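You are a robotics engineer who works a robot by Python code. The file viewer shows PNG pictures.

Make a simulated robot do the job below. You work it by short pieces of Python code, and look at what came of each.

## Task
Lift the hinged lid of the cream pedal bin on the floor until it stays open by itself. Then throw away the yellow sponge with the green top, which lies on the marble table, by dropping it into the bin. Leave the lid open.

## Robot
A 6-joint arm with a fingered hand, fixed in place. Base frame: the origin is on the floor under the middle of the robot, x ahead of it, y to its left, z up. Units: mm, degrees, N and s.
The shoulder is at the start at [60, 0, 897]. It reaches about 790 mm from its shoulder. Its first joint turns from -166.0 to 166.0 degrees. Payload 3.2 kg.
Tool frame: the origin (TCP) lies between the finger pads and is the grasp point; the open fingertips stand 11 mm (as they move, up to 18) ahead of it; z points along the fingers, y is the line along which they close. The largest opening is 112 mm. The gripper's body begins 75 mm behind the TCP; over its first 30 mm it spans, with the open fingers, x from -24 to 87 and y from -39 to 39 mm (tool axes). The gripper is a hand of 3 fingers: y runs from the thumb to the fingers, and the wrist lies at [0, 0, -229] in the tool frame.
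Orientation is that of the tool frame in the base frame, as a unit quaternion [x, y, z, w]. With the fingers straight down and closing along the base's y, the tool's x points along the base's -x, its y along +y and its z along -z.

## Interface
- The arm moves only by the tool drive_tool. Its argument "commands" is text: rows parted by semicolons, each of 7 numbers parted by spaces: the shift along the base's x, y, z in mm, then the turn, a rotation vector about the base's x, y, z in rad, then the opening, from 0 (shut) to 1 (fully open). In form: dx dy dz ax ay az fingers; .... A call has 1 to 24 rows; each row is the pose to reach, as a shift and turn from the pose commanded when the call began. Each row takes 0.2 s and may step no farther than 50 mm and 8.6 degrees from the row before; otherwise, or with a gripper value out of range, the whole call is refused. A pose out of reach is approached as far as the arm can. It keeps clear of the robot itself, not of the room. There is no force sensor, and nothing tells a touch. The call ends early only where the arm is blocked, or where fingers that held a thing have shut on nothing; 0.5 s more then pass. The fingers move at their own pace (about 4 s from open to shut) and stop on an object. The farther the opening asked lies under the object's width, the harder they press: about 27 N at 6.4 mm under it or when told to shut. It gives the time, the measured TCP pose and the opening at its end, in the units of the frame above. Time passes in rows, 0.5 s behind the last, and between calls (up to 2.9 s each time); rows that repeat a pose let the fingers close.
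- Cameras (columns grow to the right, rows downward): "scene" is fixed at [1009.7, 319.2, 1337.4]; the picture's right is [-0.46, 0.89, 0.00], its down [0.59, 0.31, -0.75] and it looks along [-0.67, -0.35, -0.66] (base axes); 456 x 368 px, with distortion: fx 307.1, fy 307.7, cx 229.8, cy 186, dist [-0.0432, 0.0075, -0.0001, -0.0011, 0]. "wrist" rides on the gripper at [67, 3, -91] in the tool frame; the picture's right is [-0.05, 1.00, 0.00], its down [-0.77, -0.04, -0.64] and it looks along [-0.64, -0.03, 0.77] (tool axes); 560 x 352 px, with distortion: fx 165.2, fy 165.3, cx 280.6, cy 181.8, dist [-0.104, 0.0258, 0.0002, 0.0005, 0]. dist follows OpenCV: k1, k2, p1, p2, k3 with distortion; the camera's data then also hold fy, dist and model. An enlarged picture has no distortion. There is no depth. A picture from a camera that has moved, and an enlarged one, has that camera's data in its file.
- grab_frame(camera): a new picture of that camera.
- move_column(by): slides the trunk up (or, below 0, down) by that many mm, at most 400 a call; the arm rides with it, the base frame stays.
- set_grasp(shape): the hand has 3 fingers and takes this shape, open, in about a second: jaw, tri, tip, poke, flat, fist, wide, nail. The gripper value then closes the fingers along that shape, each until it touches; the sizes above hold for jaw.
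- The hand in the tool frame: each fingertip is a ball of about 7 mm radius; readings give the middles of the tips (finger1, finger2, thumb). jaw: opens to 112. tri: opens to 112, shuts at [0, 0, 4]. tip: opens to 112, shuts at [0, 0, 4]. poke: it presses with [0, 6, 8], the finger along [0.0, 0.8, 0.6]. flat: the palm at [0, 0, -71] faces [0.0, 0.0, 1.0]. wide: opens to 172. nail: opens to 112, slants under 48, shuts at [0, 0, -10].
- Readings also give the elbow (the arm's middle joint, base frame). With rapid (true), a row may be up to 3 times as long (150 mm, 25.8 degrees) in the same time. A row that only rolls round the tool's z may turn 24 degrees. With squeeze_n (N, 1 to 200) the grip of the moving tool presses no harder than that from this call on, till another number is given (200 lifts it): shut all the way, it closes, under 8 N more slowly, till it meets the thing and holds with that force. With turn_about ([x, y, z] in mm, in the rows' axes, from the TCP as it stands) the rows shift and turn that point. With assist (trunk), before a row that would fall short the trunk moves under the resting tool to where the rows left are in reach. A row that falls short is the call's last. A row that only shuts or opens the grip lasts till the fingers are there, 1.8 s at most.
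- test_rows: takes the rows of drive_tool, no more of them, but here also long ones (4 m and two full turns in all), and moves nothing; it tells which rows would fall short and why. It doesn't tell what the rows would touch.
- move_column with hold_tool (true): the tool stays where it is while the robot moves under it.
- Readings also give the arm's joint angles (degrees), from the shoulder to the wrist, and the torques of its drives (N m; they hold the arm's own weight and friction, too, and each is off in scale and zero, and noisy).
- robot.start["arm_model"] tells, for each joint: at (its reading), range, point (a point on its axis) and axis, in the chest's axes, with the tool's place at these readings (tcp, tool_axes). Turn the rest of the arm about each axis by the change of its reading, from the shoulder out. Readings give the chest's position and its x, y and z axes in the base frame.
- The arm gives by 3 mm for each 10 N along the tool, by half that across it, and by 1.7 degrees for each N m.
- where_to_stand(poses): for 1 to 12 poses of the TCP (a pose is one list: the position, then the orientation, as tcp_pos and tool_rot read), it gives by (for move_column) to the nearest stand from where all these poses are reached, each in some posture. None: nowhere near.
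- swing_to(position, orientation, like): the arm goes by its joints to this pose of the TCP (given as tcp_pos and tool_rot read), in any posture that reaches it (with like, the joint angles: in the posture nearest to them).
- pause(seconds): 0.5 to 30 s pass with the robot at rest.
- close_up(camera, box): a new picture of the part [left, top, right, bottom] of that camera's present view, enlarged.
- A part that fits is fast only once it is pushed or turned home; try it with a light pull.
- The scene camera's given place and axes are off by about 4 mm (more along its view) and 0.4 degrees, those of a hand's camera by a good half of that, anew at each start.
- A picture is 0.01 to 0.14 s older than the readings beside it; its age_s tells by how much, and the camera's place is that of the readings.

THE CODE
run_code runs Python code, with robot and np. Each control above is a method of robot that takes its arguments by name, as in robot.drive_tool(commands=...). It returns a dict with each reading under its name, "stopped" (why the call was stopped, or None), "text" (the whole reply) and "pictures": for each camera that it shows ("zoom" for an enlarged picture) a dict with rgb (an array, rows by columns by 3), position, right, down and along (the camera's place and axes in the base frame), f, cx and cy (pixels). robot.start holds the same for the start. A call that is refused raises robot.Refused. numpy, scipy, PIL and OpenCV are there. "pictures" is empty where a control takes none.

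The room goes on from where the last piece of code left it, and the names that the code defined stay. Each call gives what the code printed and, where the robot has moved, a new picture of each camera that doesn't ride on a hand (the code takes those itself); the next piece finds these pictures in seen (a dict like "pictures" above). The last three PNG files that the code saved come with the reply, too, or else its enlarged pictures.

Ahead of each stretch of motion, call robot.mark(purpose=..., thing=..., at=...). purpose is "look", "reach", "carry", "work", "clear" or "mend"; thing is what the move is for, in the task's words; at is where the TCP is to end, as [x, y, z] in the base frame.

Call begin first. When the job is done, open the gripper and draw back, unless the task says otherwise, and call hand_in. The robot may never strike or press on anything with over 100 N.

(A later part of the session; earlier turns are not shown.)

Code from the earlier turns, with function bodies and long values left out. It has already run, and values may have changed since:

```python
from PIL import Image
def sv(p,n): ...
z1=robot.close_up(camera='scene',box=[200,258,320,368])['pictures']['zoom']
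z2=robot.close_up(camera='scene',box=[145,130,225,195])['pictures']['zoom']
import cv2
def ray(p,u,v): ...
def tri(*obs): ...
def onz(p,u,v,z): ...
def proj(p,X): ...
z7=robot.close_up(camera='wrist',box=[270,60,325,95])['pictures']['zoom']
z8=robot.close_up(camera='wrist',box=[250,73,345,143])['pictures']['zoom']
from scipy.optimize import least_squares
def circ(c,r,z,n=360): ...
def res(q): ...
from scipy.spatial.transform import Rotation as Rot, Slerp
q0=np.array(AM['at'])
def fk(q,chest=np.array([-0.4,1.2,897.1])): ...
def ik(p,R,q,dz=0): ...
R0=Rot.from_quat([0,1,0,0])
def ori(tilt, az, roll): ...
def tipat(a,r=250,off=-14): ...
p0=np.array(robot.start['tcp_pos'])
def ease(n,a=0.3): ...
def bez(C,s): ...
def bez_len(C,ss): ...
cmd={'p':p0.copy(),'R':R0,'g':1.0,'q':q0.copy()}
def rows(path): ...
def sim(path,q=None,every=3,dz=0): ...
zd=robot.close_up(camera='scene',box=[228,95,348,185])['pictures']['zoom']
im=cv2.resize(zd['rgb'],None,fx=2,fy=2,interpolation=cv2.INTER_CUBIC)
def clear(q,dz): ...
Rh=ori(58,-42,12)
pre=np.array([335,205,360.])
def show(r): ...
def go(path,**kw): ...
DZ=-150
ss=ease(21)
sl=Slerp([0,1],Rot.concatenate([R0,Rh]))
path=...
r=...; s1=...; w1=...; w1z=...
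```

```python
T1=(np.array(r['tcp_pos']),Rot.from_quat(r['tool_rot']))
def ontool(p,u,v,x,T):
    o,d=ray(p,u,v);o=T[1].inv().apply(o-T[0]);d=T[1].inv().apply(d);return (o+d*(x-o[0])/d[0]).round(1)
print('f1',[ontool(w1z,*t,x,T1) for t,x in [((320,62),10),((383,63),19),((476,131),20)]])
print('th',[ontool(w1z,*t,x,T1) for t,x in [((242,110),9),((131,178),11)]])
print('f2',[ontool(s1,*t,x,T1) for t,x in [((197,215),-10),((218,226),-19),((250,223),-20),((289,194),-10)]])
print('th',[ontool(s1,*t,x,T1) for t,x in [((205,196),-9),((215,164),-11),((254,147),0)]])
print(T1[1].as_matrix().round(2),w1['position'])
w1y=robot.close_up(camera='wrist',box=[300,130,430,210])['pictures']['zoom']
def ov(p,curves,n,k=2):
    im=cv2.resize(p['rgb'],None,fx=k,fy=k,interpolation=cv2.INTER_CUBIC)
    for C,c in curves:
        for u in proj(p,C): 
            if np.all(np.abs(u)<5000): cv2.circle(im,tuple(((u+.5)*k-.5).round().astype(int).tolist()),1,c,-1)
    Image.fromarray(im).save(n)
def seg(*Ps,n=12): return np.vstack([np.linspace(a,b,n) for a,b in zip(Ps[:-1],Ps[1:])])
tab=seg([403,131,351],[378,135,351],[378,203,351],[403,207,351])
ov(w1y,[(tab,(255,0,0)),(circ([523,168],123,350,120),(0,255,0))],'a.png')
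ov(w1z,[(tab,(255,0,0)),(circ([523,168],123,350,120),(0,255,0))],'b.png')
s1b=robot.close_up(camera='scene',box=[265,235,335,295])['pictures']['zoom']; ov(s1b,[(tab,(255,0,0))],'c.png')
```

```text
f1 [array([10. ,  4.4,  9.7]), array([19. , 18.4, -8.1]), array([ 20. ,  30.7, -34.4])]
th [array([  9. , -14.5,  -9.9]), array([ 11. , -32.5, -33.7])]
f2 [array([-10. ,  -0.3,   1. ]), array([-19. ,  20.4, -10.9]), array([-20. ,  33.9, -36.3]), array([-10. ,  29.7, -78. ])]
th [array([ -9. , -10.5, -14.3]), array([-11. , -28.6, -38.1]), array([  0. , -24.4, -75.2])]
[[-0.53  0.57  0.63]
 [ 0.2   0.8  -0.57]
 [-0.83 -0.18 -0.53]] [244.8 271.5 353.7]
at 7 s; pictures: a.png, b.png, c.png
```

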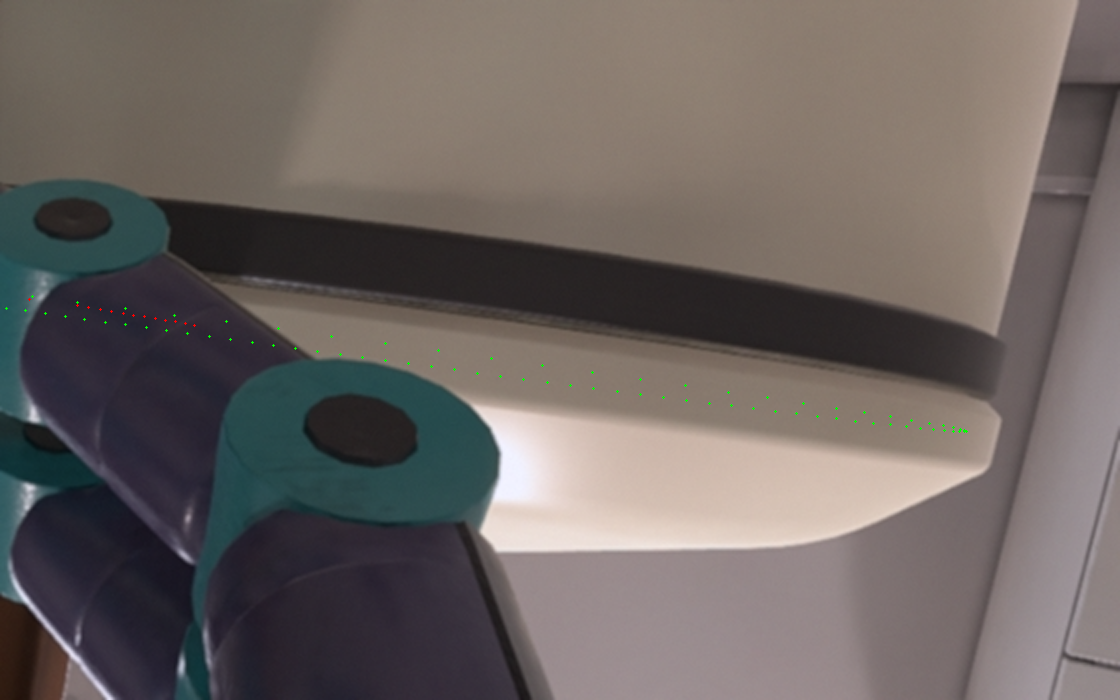

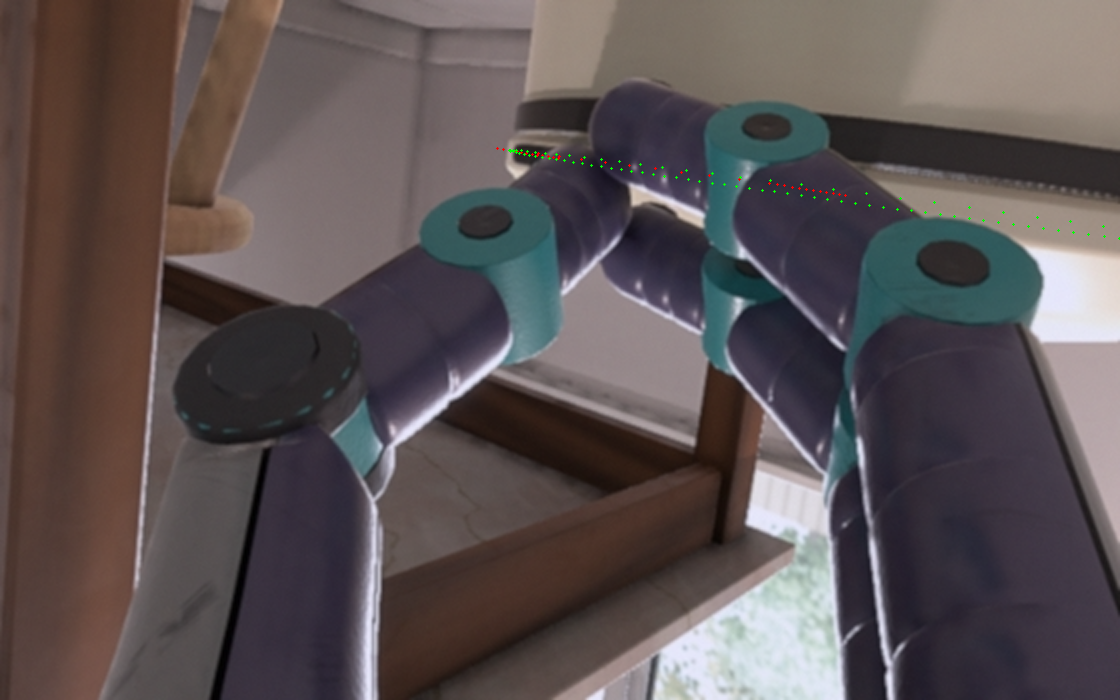

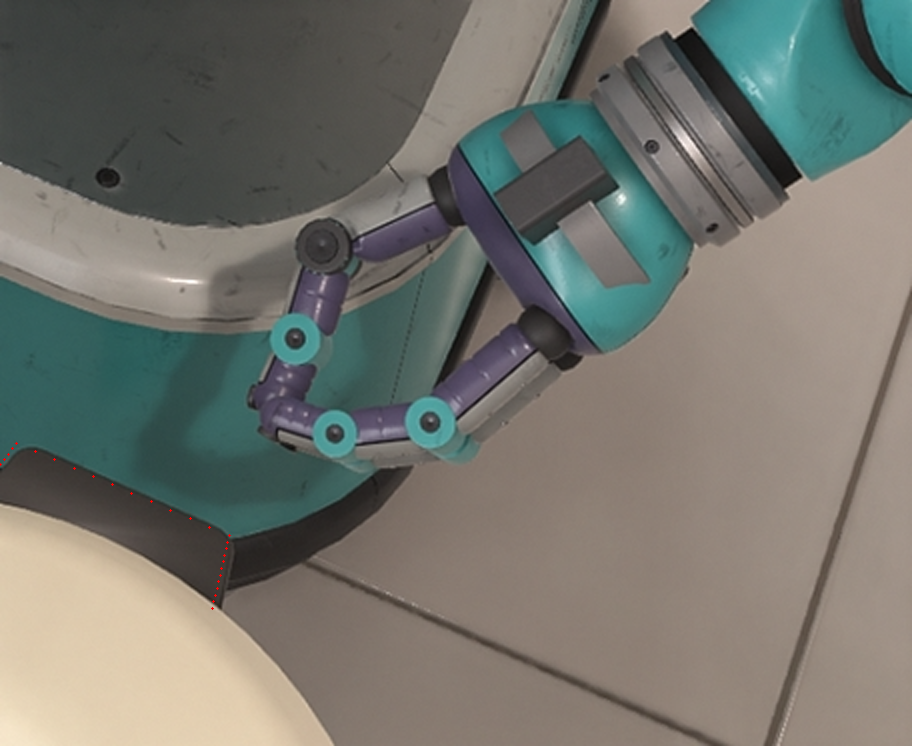

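```python
def tang(p,u,v):
    o,d=ray(p,u,v);d2=d[:2]/np.linalg.norm(d[:2]);n=np.array([-d2[1],d2[0]]);return o,d,n
def fitc(obs):
    def f(q): return [abs(n@(q[:2]-o[:2]))-q[2] for o,d,n in [tang(*t) for t in obs]]
    s=least_squares(f,[523,168,123]);return s.x.round(1),np.round(s.fun,1)
print('lid',fitc([(w1z,253,80),(w1y,500,212),(z1,93.5,172),(z1,343,190),(z8,149,205),(z8,405,150)]))
print('band',fitc([(w1z,257.5,58),(w1y,502,175),(z1,96,185),(z1,340,200)]))
print('body',fitc([(w1z,263,45),(w1y,499,163),(z1,100,280),(z1,303,330)]))
def oncyl(p,u,v,c,rad):
    o,d=ray(p,u,v);a=d[:2]@d[:2];b=2*d[:2]@(o[:2]-c);cc=(o[:2]-c)@(o[:2]-c)-rad**2
    return (o+d*(-b-np.sqrt(b*b-4*a*cc))/2/a).round(1)
c=np.array([525,169.])
print([oncyl(w1y,*t,c,125) for t in [(200,111),(198,146),(197,153),(193,186)]])
print('tab corner',tri((w1z,256,73),(s1b,10,224)),tri((w1z,255,80),(s1b,10,224)))
w1x=robot.close_up(camera='wrist',box=[245,138,300,175])['pictures']['zoom']; ov(w1x,[(tab,(255,0,0))],'a.png')
F2=np.array([[-10.5,2,3.5],[-10,19.5,-9.5],[-10,32.5,-35],[-10,28,-77]]);F1=F2*[-1,1,1];TH=np.array([[0,-3,2],[0,-13,-12],[0,-31,-36],[0,-26,-75]])
for o in ((58,-42,12),(62,-38,12),(62,-38,0)):
    R=ori(*o);print(o);print(R.apply(F2).round(0).tolist(),R.apply(F1).round(0).tolist(),R.apply(TH).round(0).tolist())
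    q=ik(np.array([380,165,312.]),R.as_matrix(),cmd['q'],DZ)[0];print(q.round(0),clear(q,DZ))
```

```text
lid (array([529.1, 167.9, 123.5]), array([ 4.1,  4. , -2.7,  1.4, -0. , -6.7]))
band (array([523. , 169.5, 123.4]), array([-0. ,  0.4,  0. , -0.4]))
body (array([525. , 170.4, 123. ]), array([ 0. , -1.3, -0. ,  1.3]))
[array([414.1, 226.6, 335.1]), array([414.6, 227.6, 343.7]), array([414.6, 227.6, 345.4]), array([414.9, 228.1, 353.6])]
tab corner (array([379.6, 137.2, 350.5]), [0.7, 0.7]) (array([380.6, 137.1, 353.3]), [0.1, 0.1])
(58, -42, 12)
[[9.0, -2.0, 7.0], [10.0, 19.0, 10.0], [2.0, 44.0, 21.0], [-27.0, 64.0, 44.0]] [[-2.0, 2.0, -11.0], [-0.0, 23.0, -7.0], [-9.0, 48.0, 5.0], [-38.0, 68.0, 28.0]] [[-0.0, -4.0, -1.0], [-15.0, -4.0, 9.0], [-40.0, -4.0, 25.0], [-62.0, 22.0, 44.0]]
[-59.  94.   0.  82. -96.  69.  55.] [110.  97.  99. 143. 234.]
(62, -38, 12)
[[9.0, -1.0, 7.0], [9.0, 20.0, 10.0], [-2.0, 45.0, 19.0], [-34.0, 64.0, 40.0]] [[-2.0, 1.0, -11.0], [-1.0, 23.0, -8.0], [-12.0, 47.0, 2.0], [-44.0, 66.0, 22.0]] [[-0.0, -4.0, -0.0], [-15.0, -4.0, 8.0], [-41.0, -6.0, 23.0], [-66.0, 19.0, 40.0]]
[ -61.   97.    0.   82. -101.   73.   56.] [100.  89.  94. 144. 240.]
(62, -38, 0)
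[[8.0, -3.0, 8.0], [9.0, 18.0, 13.0], [-1.0, 42.0, 25.0], [-33.0, 61.0, 45.0]] [[-0.0, 3.0, -11.0], [2.0, 23.0, -4.0], [-8.0, 48.0, 8.0], [-40.0, 67.0, 27.0]] [[-0.0, -3.0, -1.0], [-16.0, -4.0, 6.0], [-44.0, -5.0, 17.0], [-68.0, 20.0, 35.0]]
[ -61.   97.    0.   82. -101.   73.   68.] [100.  89.  94. 144. 248.]
at 7 s; pictures: a.png
```

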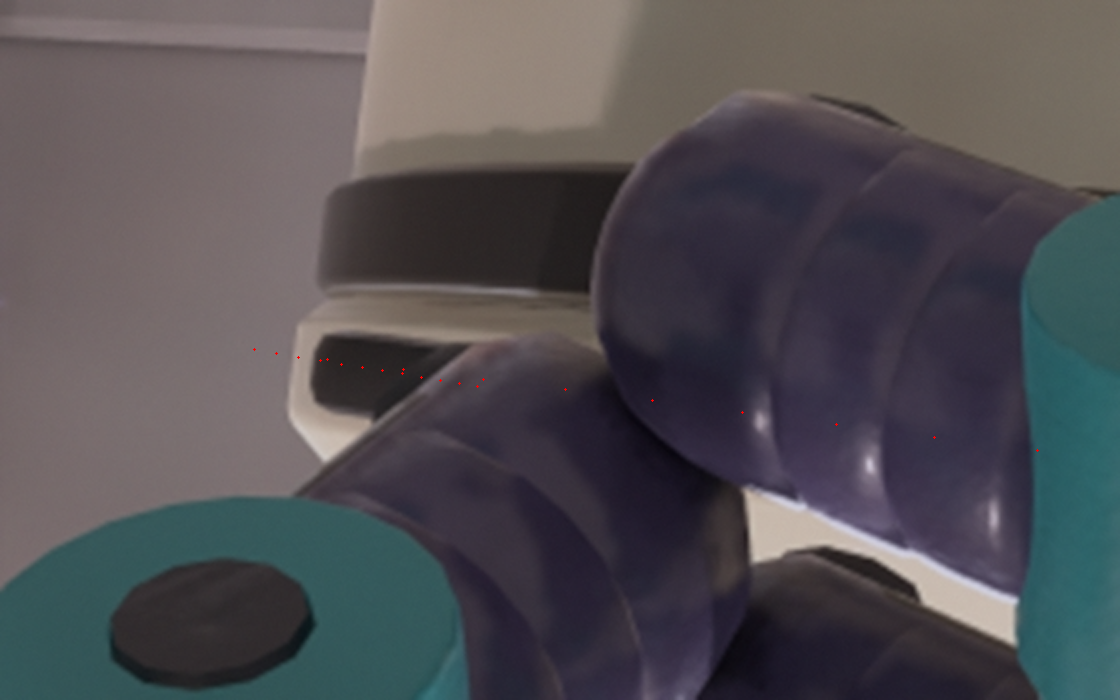

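```python
Rk=ori(62,-38,14);hook=np.array([379,170,317.])
robot.mark(purpose='reach',thing='tab of the lid of the cream pedal bin',at=hook.tolist())
ss=ease(7,0.45);sl=Slerp([0,1],Rot.concatenate([cmd['R'],Rk]))
path=[(p,sl(min(s,1)),0) for p,s in zip(bez_len([cmd['p'],[348,188,314],hook],ss),ss)]
r=go(path)
w2=robot.grab_frame(camera='wrist')['pictures']['wrist']
w2z=robot.close_up(camera='wrist',box=[190,120,400,260])['pictures']['zoom']
tab=seg([403,134,349],[380,137,349],[380,205,349],[403,208,349])
ov(w2z,[(tab,(255,0,0))],'a.png')
s2=robot.close_up(camera='scene',box=[255,245,325,305])['pictures']['zoom']; ov(s2,[],'b.png')
```

```text
{'stopped': None, 'clock': 8.9, 'tcp_pos': [377.7, 169.9, 318.9], 'tool_rot': [0.181, 0.838, -0.228, 0.461], 'grip_width': 0.0, 'fingertips': [[10.0, 1.2, 2.8], [-10.5, 1.9, 3.5], [0.2, -3.2, 0.9]], 'joint angles': [-61.7, 95.4, 0.0, 82.3, -99.2, 73.4, 52.9], 'joint torques': [-0.49, -12.47, -0.28, -0.45, -0.07, 0.46, 0.04], 'chest position': [0.9, 0.4, 747.2]}
err [-1.3 -0.1  1.9] 0.47
at 9 s; pictures: scene, a.png, b.png
```

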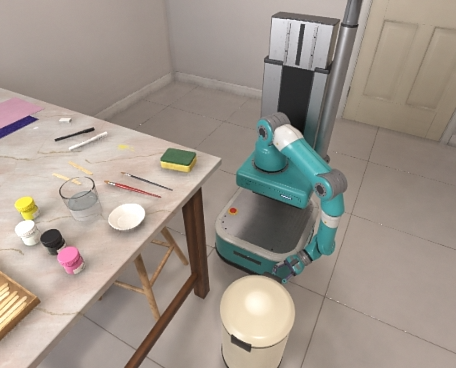

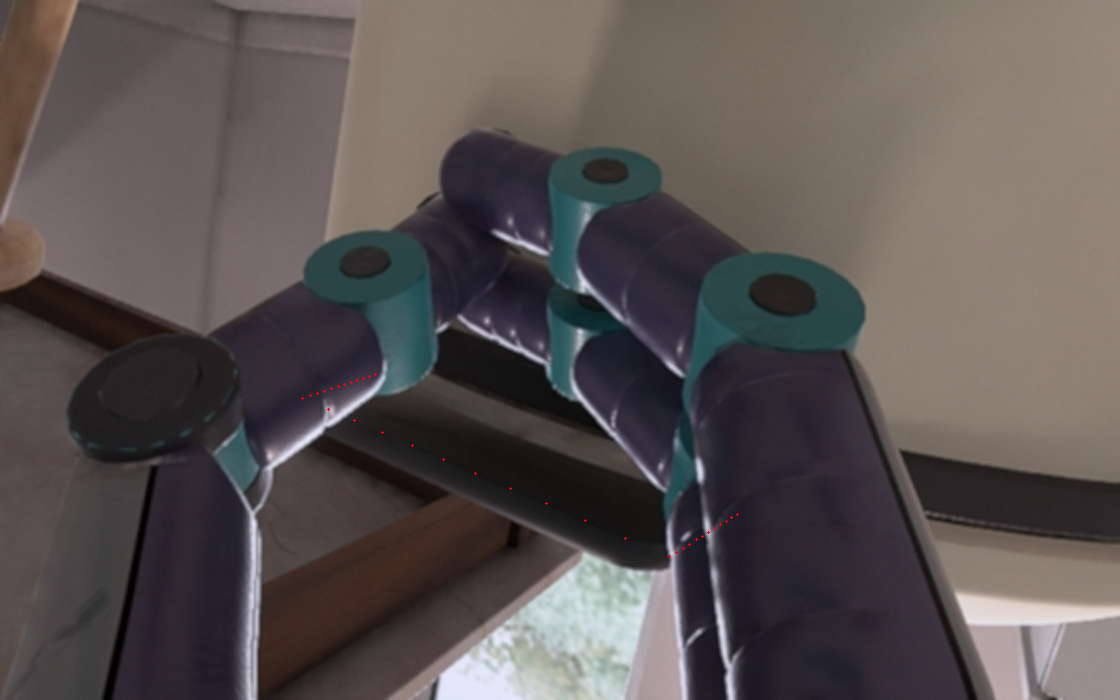

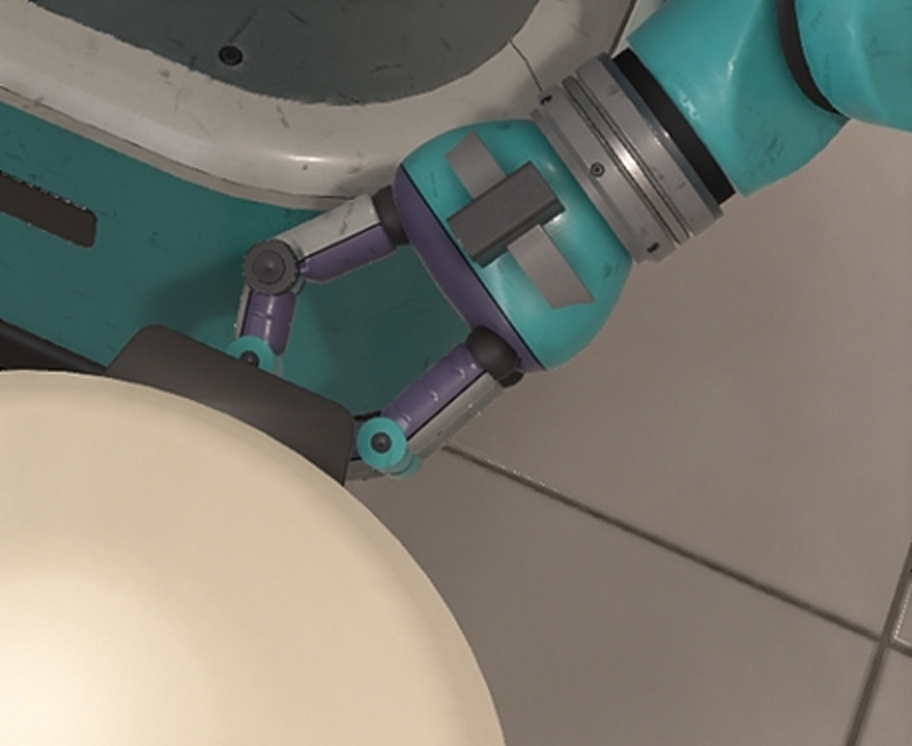

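```python
print('tab corner',tri((w2z,330,287),(s2,179,206)),tri((w2z,330,287),(z7,358,172)))
H=np.array([648,179,347.]);barloc=np.array([-10.2,10,-3])
print('bar now',cmd['p']+cmd['R'].apply(barloc))
B0=cmd['p']+cmd['R'].apply(barloc);H[1]=B0[1]
d=B0-H;r0=np.sqrt(d[0]**2+d[2]**2-36);a0=np.degrees(np.arctan2(d[2],-d[0])+np.arctan2(6,r0));print(r0,a0)
def sm(x): x=np.clip(x,0,1);return x*x*(3-2*x)
def lidpose(a):
    rr=r0+(254-r0)*sm((a-5)/25)
    R=ori(62-6*sm((a-10)/85),-38+12*sm((a-10)/85),14-12*sm((a-10)/85))
    B=tipat(a,rr,-6)-[0,4*sm((a-25)/60),0]
    return (B-R.apply(barloc),R,0)
path=[lidpose(a0+(80-a0)*s) for s in ease(24,0.35)]
q=sim(path,dz=DZ);sim([lidpose(a) for a in (85,90,95,100,105)],q,dz=DZ,every=1)
t=robot.test_rows(commands=rows(path))['text'];print(t)
if t.startswith('every row is in reach'):
    robot.mark(purpose='work',thing='hinged lid of the cream pedal bin',at=path[-1][0].round(0).tolist())
    r=go(path)
    w3=robot.grab_frame(camera='wrist')['pictures']['wrist'];ov(w3,[],'a.png')
    s3=robot.close_up(camera='scene',box=[180,235,330,368])['pictures']['zoom']; ov(s3,[],'b.png')
```

```text
tab corner (array([376.8, 205. , 350.4]), [0.4, 0.4]) (array([380. , 202.6, 351.7]), [1.9, 1.9])
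bar now [387.1720297  179.05997375 325.01091795]
261.6844470389316 -3.5054521479942813
  2 [378. 170. 334.] [ -61.   92.    0.   87. -100.   73.   54.] 0.0 elb [200. 260. 702.] wr [219. 294. 442.]
  5 [383. 170. 381.] [ -61.   83.    0.   96. -101.   73.   55.] 0.0 elb [205. 261. 749.] wr [223. 294. 489.]
  8 [405. 170. 438.] [ -58.   72.    0.  104. -104.   73.   52.] 0.0 elb [216. 247. 805.] wr [244. 291. 547.]
  11 [437. 170. 491.] [ -53.   62.    0.  108. -106.   71.   48.] 0.0 elb [227. 222. 856.] wr [274. 284. 604.]
  14 [480. 169. 535.] [ -47.   54.    0.  108. -108.   67.   43.] 0.0 elb [238. 191. 891.] wr [314. 273. 653.]
  17 [531. 168. 567.] [ -41.   51.    0.  102. -108.   61.   36.] 0.0 elb [250. 165. 907.] wr [363. 262. 689.]
  20 [574. 167. 583.] [ -36.   52.    0.   94. -105.   57.   29.] 0.0 elb [263. 151. 904.] wr [404. 255. 708.]
  23 [591. 167. 586.] [ -35.   53.    0.   90. -103.   55.   26.] 0.0 elb [269. 147. 900.] wr [421. 254. 713.]
  maxstep [2.1 3.7 0.  3.2 1.  2.  2.5] min [ -61.   51.    0.   83. -109.   55.   26.] max [ -35.   95.    0.  109. -100.   73.   55.]
  0 [613. 167. 590.] [ -33.   54.    0.   85. -100.   54.   21.] 0.0 elb [277. 144. 892.] wr [442. 252. 717.]
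  1 [635. 167. 591.] [-32.  57.   0.  78. -97.  52.  16.] 0.0 elb [287. 141. 880.] wr [464. 251. 719.]
  2 [657. 167. 591.] [-30.  60.   0.  70. -94.  52.  10.] 0.0 elb [296. 139. 863.] wr [486. 250. 719.]
  3 [679. 167. 588.] [-29.  65.   0.  61. -89.  52.   3.] 0.0 elb [306. 138. 842.] wr [508. 250. 716.]
  4 [701. 167. 584.] [-28.  70.   0.  50. -85.  53.  -5.] 0.0 elb [316. 137. 815.] wr [530. 250. 712.]
  maxstep [ 1.6  5.5  0.  11.2  4.8  1.2  8.3] min [ -33.   54.    0.   50. -100.   52.   -5.] max [-28.  70.   0.  85. -85.  54.  21.]
every row is in reach
fingertips at the last pose, as now bent (base frame): [[588.0, 170.0, 577.0], [598.0, 165.0, 594.0], [589.0, 164.0, 587.0]]
{'stopped': None, 'clock': 14.0, 'tcp_pos': [590.4, 168.0, 587.9], 'tool_rot': [0.184, 0.862, -0.125, 0.455], 'grip_width': 0.0, 'fingertips': [[10.0, 1.2, 2.8], [-10.5, 1.9, 3.5], [0.4, -3.2, 1.2]], 'joint angles': [-35.2, 52.4, 0.0, 90.1, -102.4, 55.7, 25.1], 'joint torques': [-0.01, -13.28, -0.16, -3.02, -0.31, 0.19, 0.05], 'chest position': [0.9, 0.4, 747.2]}
err [-0.3  0.9  1.5] 0.4
at 14 s; pictures: scene, a.png, b.png
```

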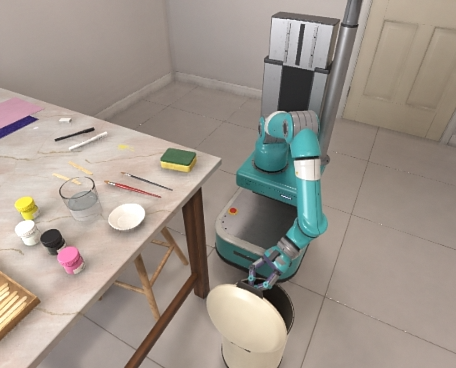

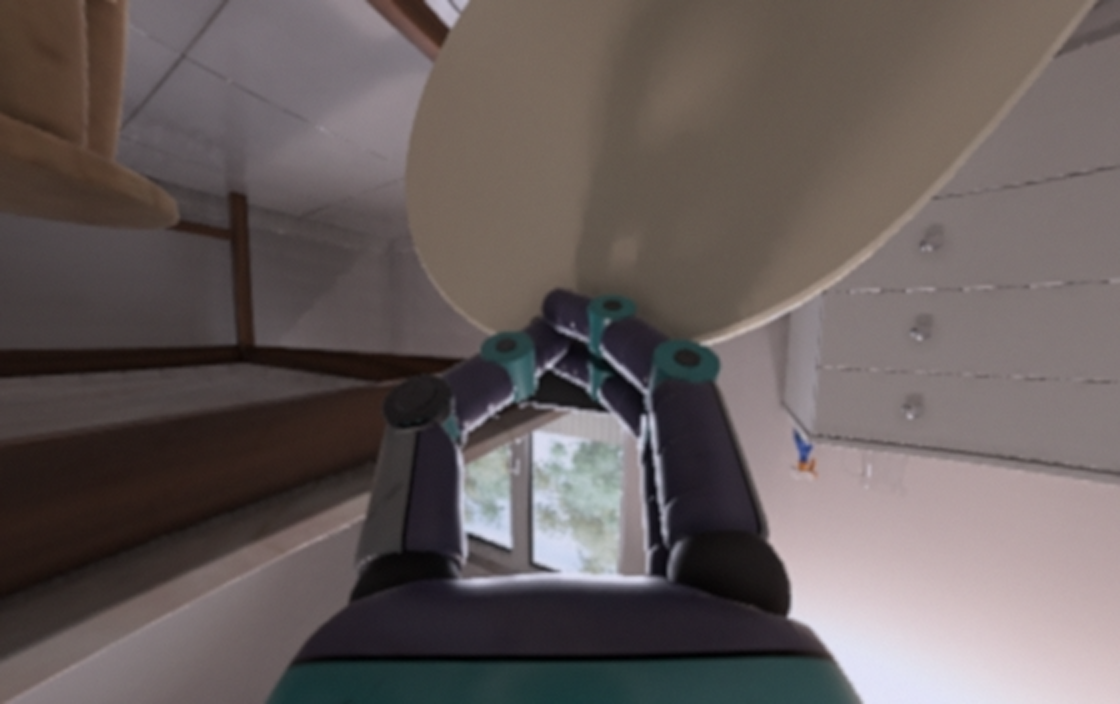

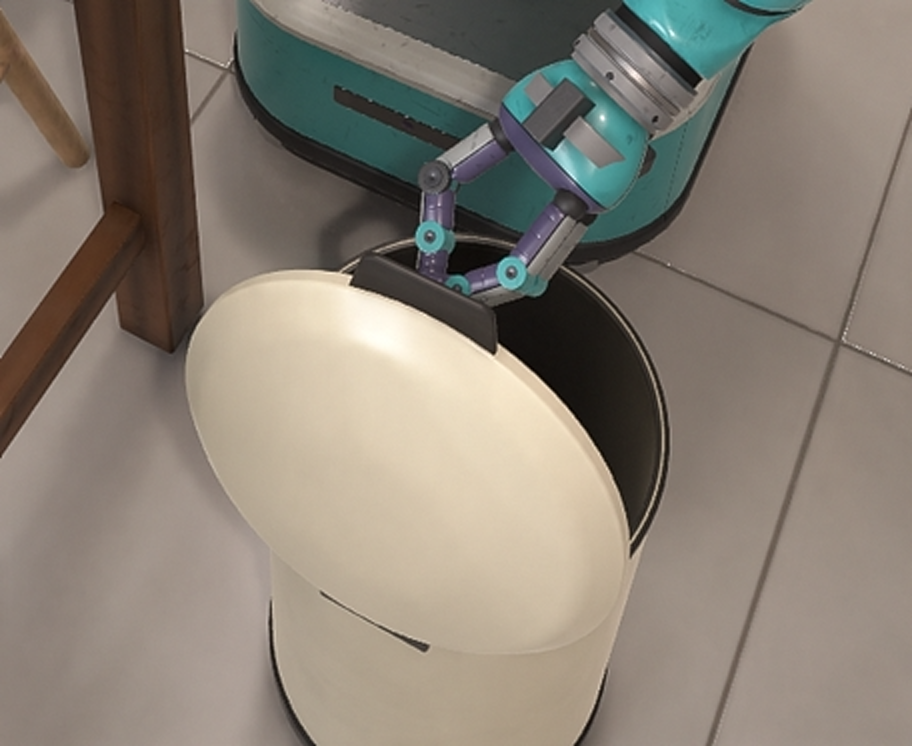

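```python
def ony(p,u,v,y):
    o,d=ray(p,u,v);return (o+d*(y-o[1])/d[1]).round(1)
print(ony(s3,183,125,136),ony(s3,247,153,204))
w3z=robot.close_up(camera='wrist',box=[220,130,380,230])['pictures']['zoom']
def lidmodel(a,Hh=(648,347)):
    Hh=np.array([Hh[0],0,Hh[1]]);R=Rot.from_euler('y',a,degrees=True)
    tb=seg([403,133,349],[379,136,349],[379,204,349],[403,207,349])
    return [(R.apply(tb-Hh)+Hh,(255,0,0)),(R.apply(circ([524.5,169.5],124.5,345,120)-Hh)+Hh,(0,200,0)),(circ([524.5,169.5],124.5,344,120),(0,0,255))]
ov(w3z,lidmodel(80),'a.png');ov(s3,lidmodel(80),'b.png');ov(w3,lidmodel(80)[:2],'c.png')
```

```text
[604.6 136.  614.7] [609.  204.  624.8]
at 14 s; pictures: a.png, b.png, c.png
```

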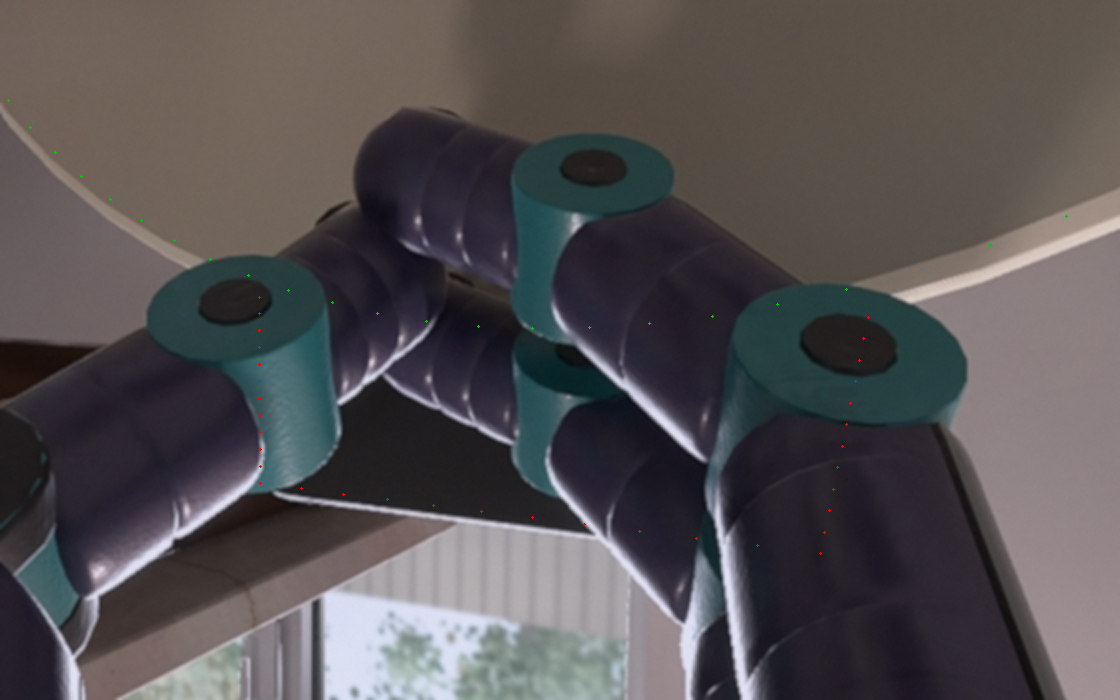

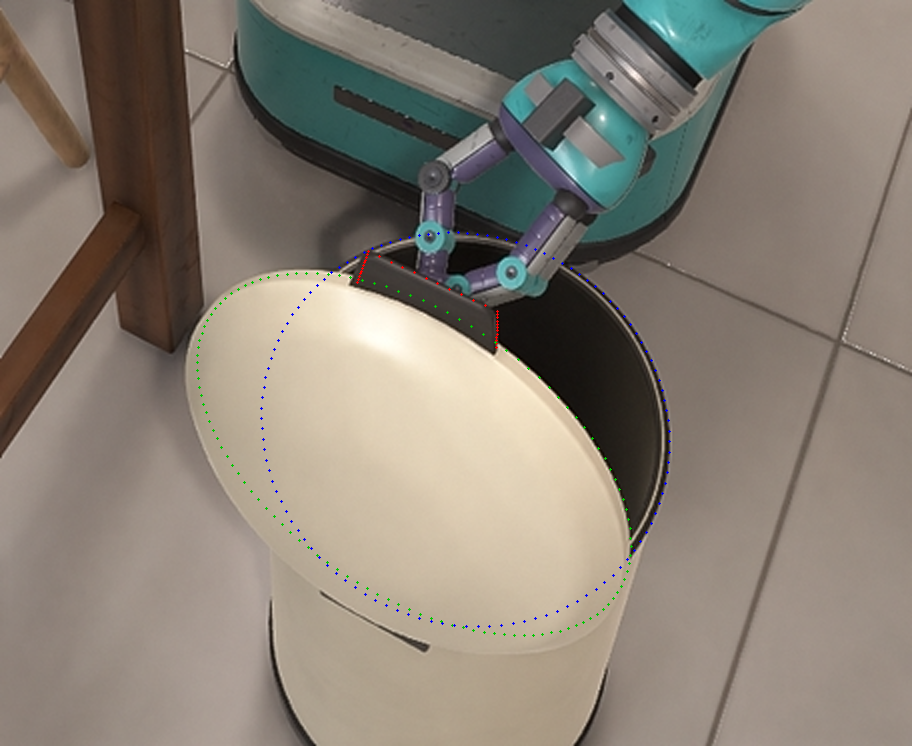

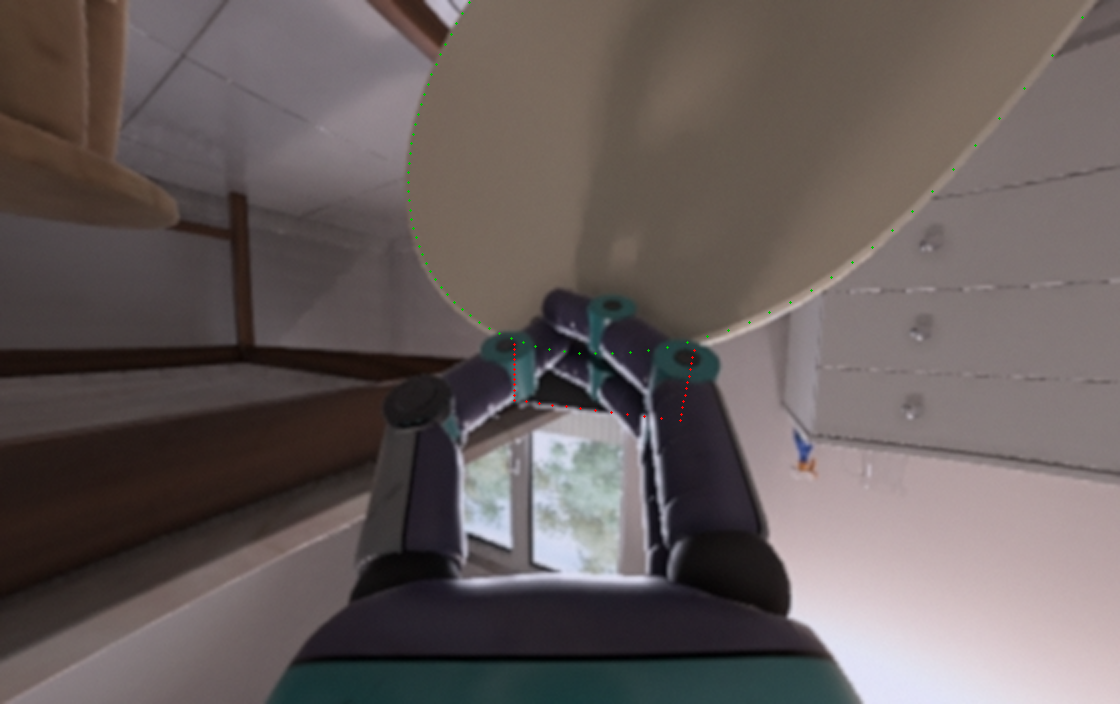

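```python
path=[lidpose(80+15*s) for s in ease(8,0.45)]
robot.mark(purpose='work',thing='hinged lid of the cream pedal bin',at=path[-1][0].round(0).tolist())
r=go(path)
w4=robot.grab_frame(camera='wrist')['pictures']['wrist'];ov(w4,lidmodel(95)[:2],'a.png')
s4=robot.close_up(camera='scene',box=[180,235,330,368])['pictures']['zoom']; ov(s4,lidmodel(95),'b.png')
```

```text
{'stopped': None, 'clock': 16.0, 'tcp_pos': [654.8, 167.2, 593.2], 'tool_rot': [0.184, 0.864, -0.115, 0.455], 'grip_width': 0.0, 'fingertips': [[10.0, 1.2, 2.8], [-10.5, -0.5, 2.6], [0.0, -4.7, 0.3]], 'joint angles': [-30.6, 60.1, 0.0, 70.5, -93.1, 52.3, 9.8], 'joint torques': [1.56, -14.67, -0.19, -3.89, -0.58, -0.27, 0.01], 'chest position': [0.4, 0.4, 747.2]}
err [-2.1  0.1  2.5] 0.18
at 16 s; pictures: scene, a.png, b.png
```

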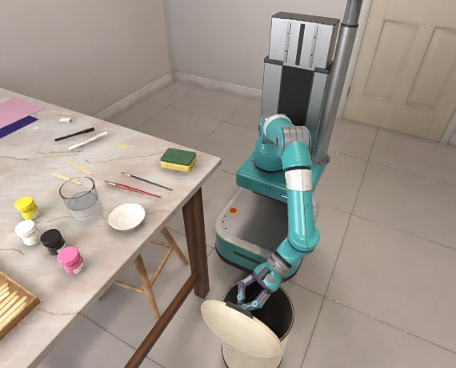

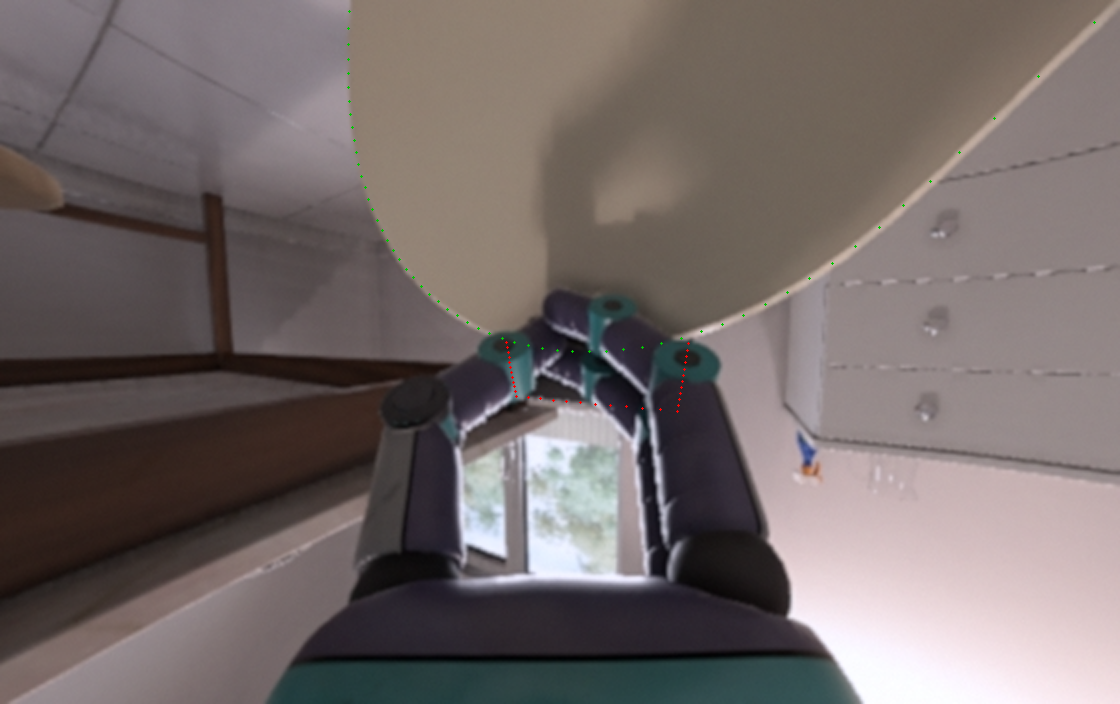

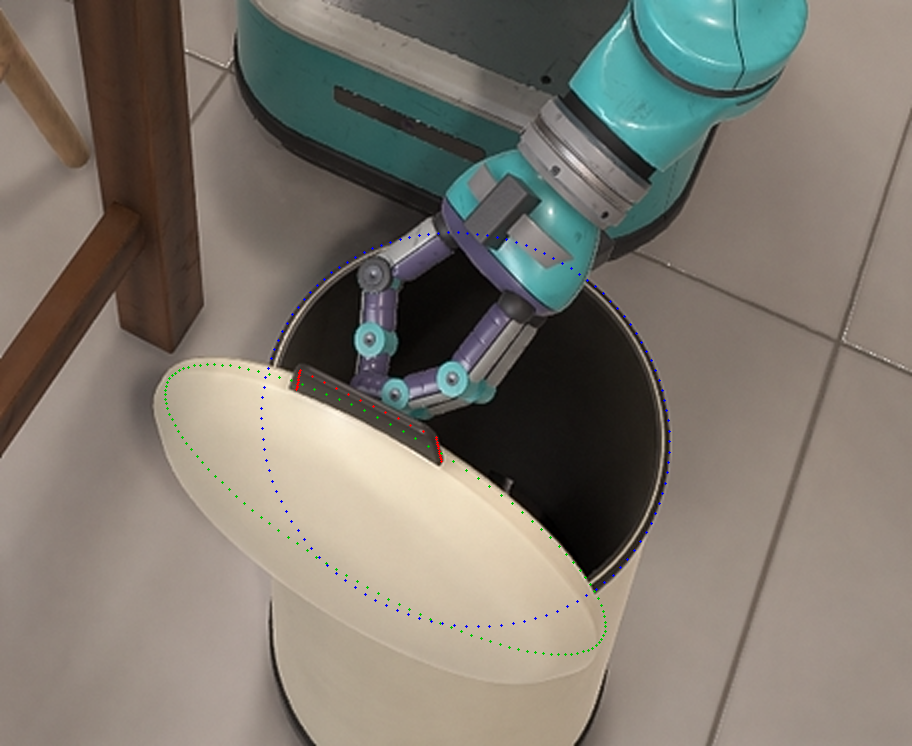

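```python
def shift(a,b,box):
    x0,y0,x1,y1=box;A=cv2.cvtColor(a['rgb'],cv2.COLOR_RGB2GRAY).astype(np.float32);B=cv2.cvtColor(b['rgb'],cv2.COLOR_RGB2GRAY).astype(np.float32)
    M=np.eye(2,3,dtype=np.float32);_,M=cv2.findTransformECC(A[y0:y1,x0:x1],B[y0:y1,x0:x1],M,cv2.MOTION_TRANSLATION);return M[:,2].round(2)
print('rim',shift(s3,s4,(312,160,340,225)),'foot',shift(s3,s4,(280,335,310,372)),'leg',shift(s3,s4,(50,140,75,178)))
pa=cmd['p'].copy();pb=pa+[-40,0,0]
robot.mark(purpose='clear',thing='hinged lid of the cream pedal bin',at=pb.round(0).tolist())
path=[(pa+(pb-pa)*s,cmd['R'],0) for s in (0.06,0.2,0.42,0.68,0.9,1)]
r=go(path)
w5=robot.grab_frame(camera='wrist')['pictures']['wrist'];ov(w5,lidmodel(94)[:2],'a.png')
s5=robot.close_up(camera='scene',box=[180,235,330,368])['pictures']['zoom']; ov(s5,lidmodel(94),'b.png')
print('rim',shift(s3,s5,(312,160,340,225)),'lid',shift(s4,s5,(70,170,130,230)))
```

```text
rim [-0.19  0.33] foot [-0.44  1.25] leg [-0.01 -0.02]
{'stopped': None, 'clock': 17.7, 'tcp_pos': [614.4, 168.0, 591.3], 'tool_rot': [0.183, 0.864, -0.115, 0.455], 'grip_width': 0.0, 'fingertips': [[9.9, 1.8, 3.4], [-9.7, 1.9, 4.0], [-0.1, -4.8, 1.6]], 'joint angles': [-33.1, 54.3, 0.0, 84.0, -99.6, 53.1, 20.7], 'joint torques': [-0.13, -13.71, -0.04, -3.55, -0.19, 0.22, -0.09], 'chest position': [0.9, 0.4, 747.2]}
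err [-2.5  0.9  0.6] 0.19
rim [-0.06  0.15] lid [ 0.06 -0.43]
at 18 s; pictures: scene, a.png, b.png
```

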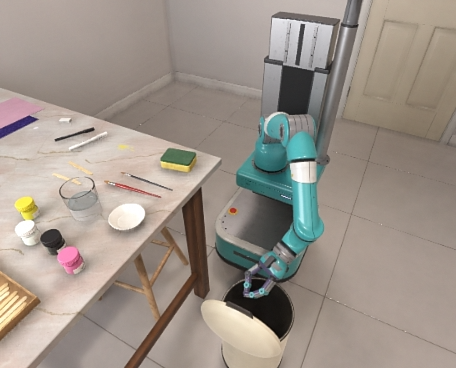

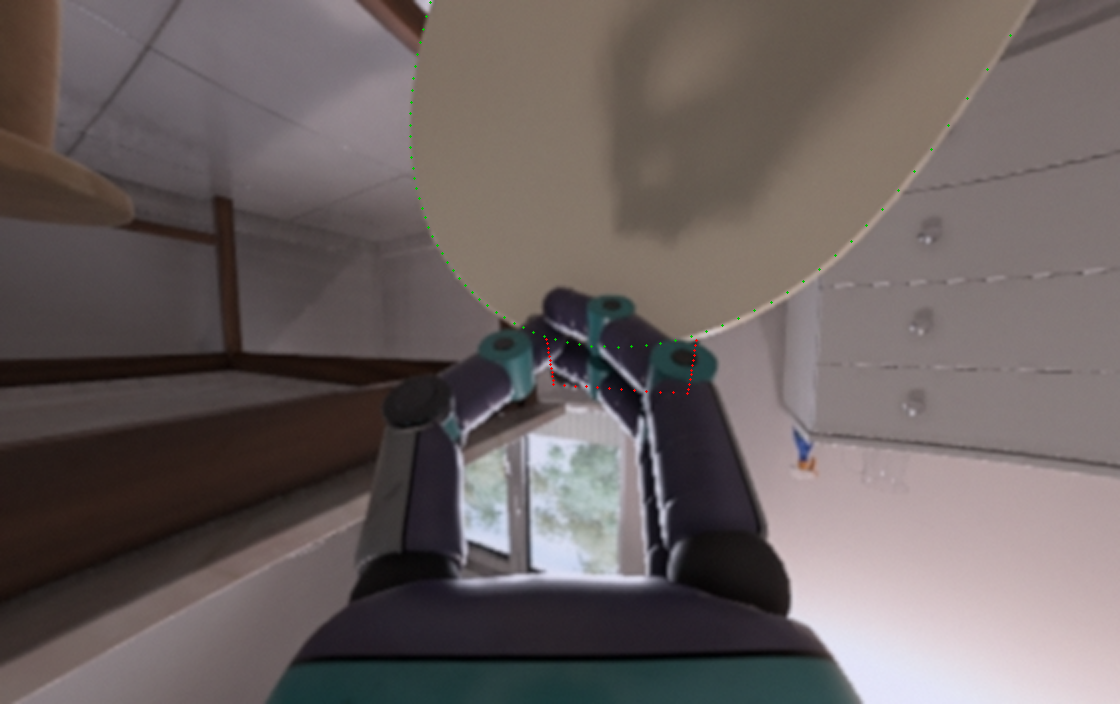

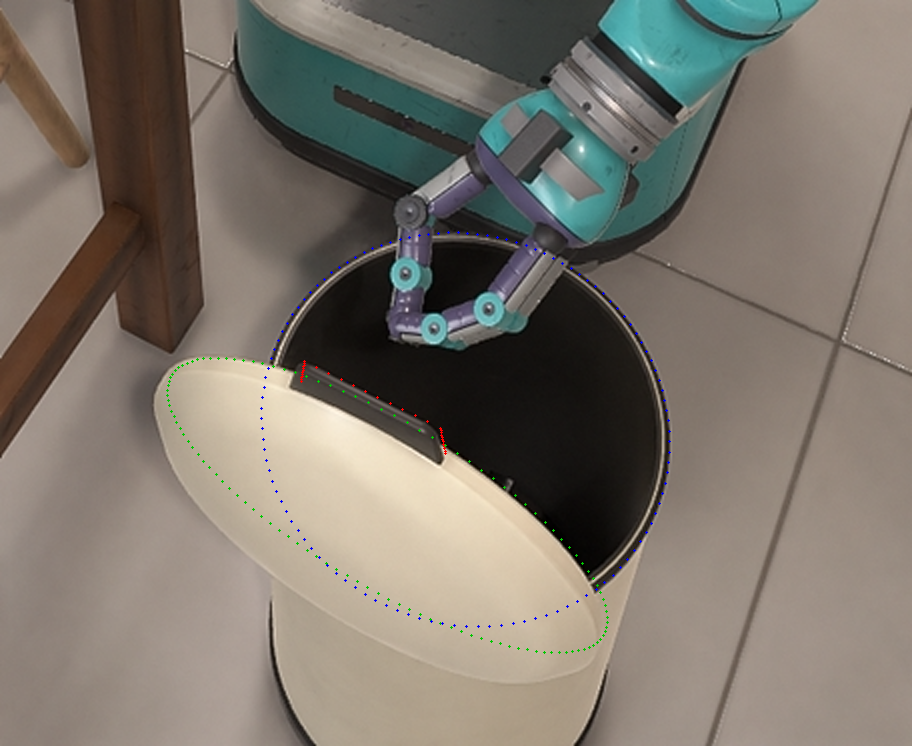

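```python
Rg=ori(0,0,-78.4);G=np.array([411.5,-168,786.])
print('brush',onz(z2,158,345,766),onz(z2,0,290,766))
n=24;t=(np.arange(n)+.5)/n;v=np.sin(np.minimum(1,t/0.2)*np.pi/2)*np.minimum(1,(1-t)/0.42)**1.0;ss=np.cumsum(v)/v.sum()
sl=Slerp([0,1],Rot.concatenate([cmd['R'],Rg]))
C=[cmd['p'],[500,170,680],[430,60,930],[411.5,-168,900],[411.5,-168,880],G]
path=[(p,sl(float(np.sin(min(1,s/0.88)*np.pi/2)**1.3)),0.86*min(1,(i+1)/17)) for i,(p,s) in enumerate(zip(bez_len(C,ss),ss))]
sim(path,dz=DZ,every=2)
def tabledist(X):
    lo=np.array([318,-900,690]);hi=np.array([1200,-66,763]);X=np.atleast_2d(X);return np.linalg.norm(X-np.clip(X,lo,hi),axis=1).min()
HP=np.array([[x,y,z] for x in(-24,24) for y in(-65,65) for z in(16,-60)]+[[87,y,z] for y in(-39,39) for z in(-75,-120)])
pp,Rp=cmd['p'],cmd['R']
for p,R,g in path:
    print(p.round(0),round(np.linalg.norm(p-pp)),round(np.degrees((R*Rp.inv()).magnitude()),1),round(tabledist(R.apply(HP)+p)),end=' | ');pp,Rp=p,R
print(robot.test_rows(commands=rows(path))['text'])
```

```text
brush [ 522.9 -114.   766. ] [ 525.8 -209.3  766. ]
  1 [600. 167. 605.] [-34.  50.   0.  87. -97.  53.  20.] 0.0 elb [267. 140. 909.] wr [434. 251. 738.]
  3 [563. 157. 648.] [-34.  40.   0.  92. -82.  55.  12.] 0.0 elb [238. 123. 952.] wr [417. 244. 800.]
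  5 [526. 134. 702.] [-32.  29.   0.  93. -63.  61.  -4.] 0.0 elb [207.  91. 990.] wr [412. 217. 882.]
  7 [496. 100. 754.] [-25.  21.   0.  89. -49.  73. -19.] 0.0 elb [ 183.   59. 1012.] wr [416. 169. 957.]
  9 [470.  55. 802.] [-16.  16.   0.  82. -42.  88. -33.] 0.0 elb [ 168.   32. 1023.] wr [ 422.  105. 1020.]
  11 [449.   2. 841.] [ -5.  14.   0.  74. -40. 104. -48.] 0.0 elb [ 165.    9. 1025.] wr [ 424.   30. 1067.]
  13 [431. -60. 868.] [  8.  16.   0.  65. -43. 119. -63.] 0.0 elb [ 172.  -14. 1023.] wr [ 422.  -49. 1096.]
  15 [ 418. -120.  872.] [ 19.  19.   0.  60. -45. 126. -75.] 0.0 elb [ 180.  -39. 1016.] wr [ 417. -119. 1101.]
  17 [ 412. -159.  847.] [ 24.  20.   0.  64. -40. 118. -76.] 0.0 elb [ 179.  -53. 1014.] wr [ 412. -159. 1076.]
  19 [ 412. -167.  814.] [ 26.  19.   0.  73. -34. 107. -71.] 0.0 elb [ 175.  -54. 1016.] wr [ 411. -167. 1042.]
  21 [ 412. -168.  793.] [ 26.  19.   0.  78. -31. 101. -68.] 0.0 elb [ 174.  -54. 1016.] wr [ 411. -168. 1022.]
  23 [ 412. -168.  786.] [ 26.  19.   0.  79. -30.  99. -68.] 0.0 elb [ 174.  -54. 1016.] wr [ 411. -168. 1015.]
  maxstep [ 6.2  5.9  0.   4.5 10.   8.   8.1] min [-34.  14.   0.  60. -99.  53. -77.] max [ 26.  54.   0.  93. -30. 126.  21.]
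[612. 167. 594.] 6 0.4 183 | [600. 167. 605.] 16 1.8 178 | [583. 164. 623.] 25 3.8 170 | [563. 157. 648.] 32 5.6 158 | [544. 147. 675.] 35 6.7 145 | [526. 134. 702.] 35 7.1 133 | [511. 118. 729.] 35 7.2 119 | [496. 100. 754.] 35 7.2 104 | [483.  79. 779.] 35 6.9 87 | [470.  55. 802.] 35 6.5 72 | [459.  30. 823.] 35 5.9 64 | [449.   2. 841.] 35 5.2 66 | [439. -28. 856.] 35 4.4 77 | [431. -60. 868.] 35 3.5 87 | [424. -91. 873.] 33 2.4 93 | [ 418. -120.  872.] 29 1.4 93 | [ 414. -144.  863.] 26 0.6 84 | [ 412. -159.  847.] 22 0.1 68 | [ 412. -165.  829.] 19 0.0 50 | [ 412. -167.  814.] 16 0.0 35 | [ 412. -168.  802.] 12 0.0 23 | [ 412. -168.  793.] 9 0.0 14 | [ 412. -168.  788.] 5 0.0 9 | [ 412. -168.  786.] 2 0.0 7 | every row is in reach
fingertips at the last pose, as now bent (base frame): [[411.0, -158.0, 783.0], [415.0, -178.0, 783.0], [406.0, -169.0, 785.0]]
at 18 s; pictures: scene
```

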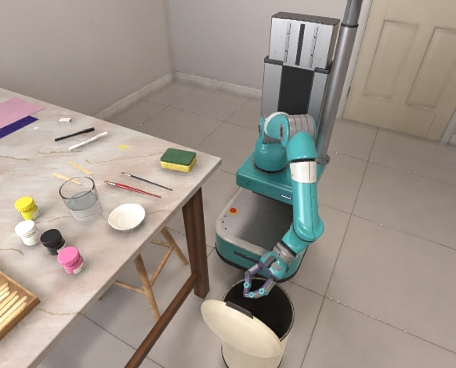

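```python
robot.mark(purpose='reach',thing='yellow sponge with the green top',at=G.tolist())
r=go(path)
sp=np.array([[389.5,-221.3,794],[370.6,-127.9,794],[432.8,-116.7,794],[451.9,-206.9,794]])
spm=[(seg(*sp,sp[0]),(255,0,0)),(seg(*sp,sp[0])-[0,0,31],(0,0,255))]
w6=robot.close_up(camera='wrist',box=[140,40,420,260])['pictures']['zoom'];ov(w6,spm,'a.png')
s6=robot.close_up(camera='scene',box=[135,110,235,195])['pictures']['zoom']; ov(s6,spm,'b.png')
```

```text
{'stopped': None, 'clock': 22.8, 'tcp_pos': [410.9, -169.5, 787.1], 'tool_rot': [0.63, 0.777, 0.002, 0.0], 'grip_width': 96.5, 'fingertips': [[9.7, 54.0, 4.9], [-10.2, 54.6, 5.4], [0.5, -55.9, 3.9]], 'joint angles': [25.8, 18.5, 0.0, 79.3, -30.0, 98.5, -67.8], 'joint torques': [0.35, -9.41, -0.11, -3.83, 0.02, -0.03, 0.01], 'chest position': [0.9, 0.3, 747.2]}
err [-0.6 -1.5  1.1] 0.4
at 23 s; pictures: scene, a.png, b.png
```

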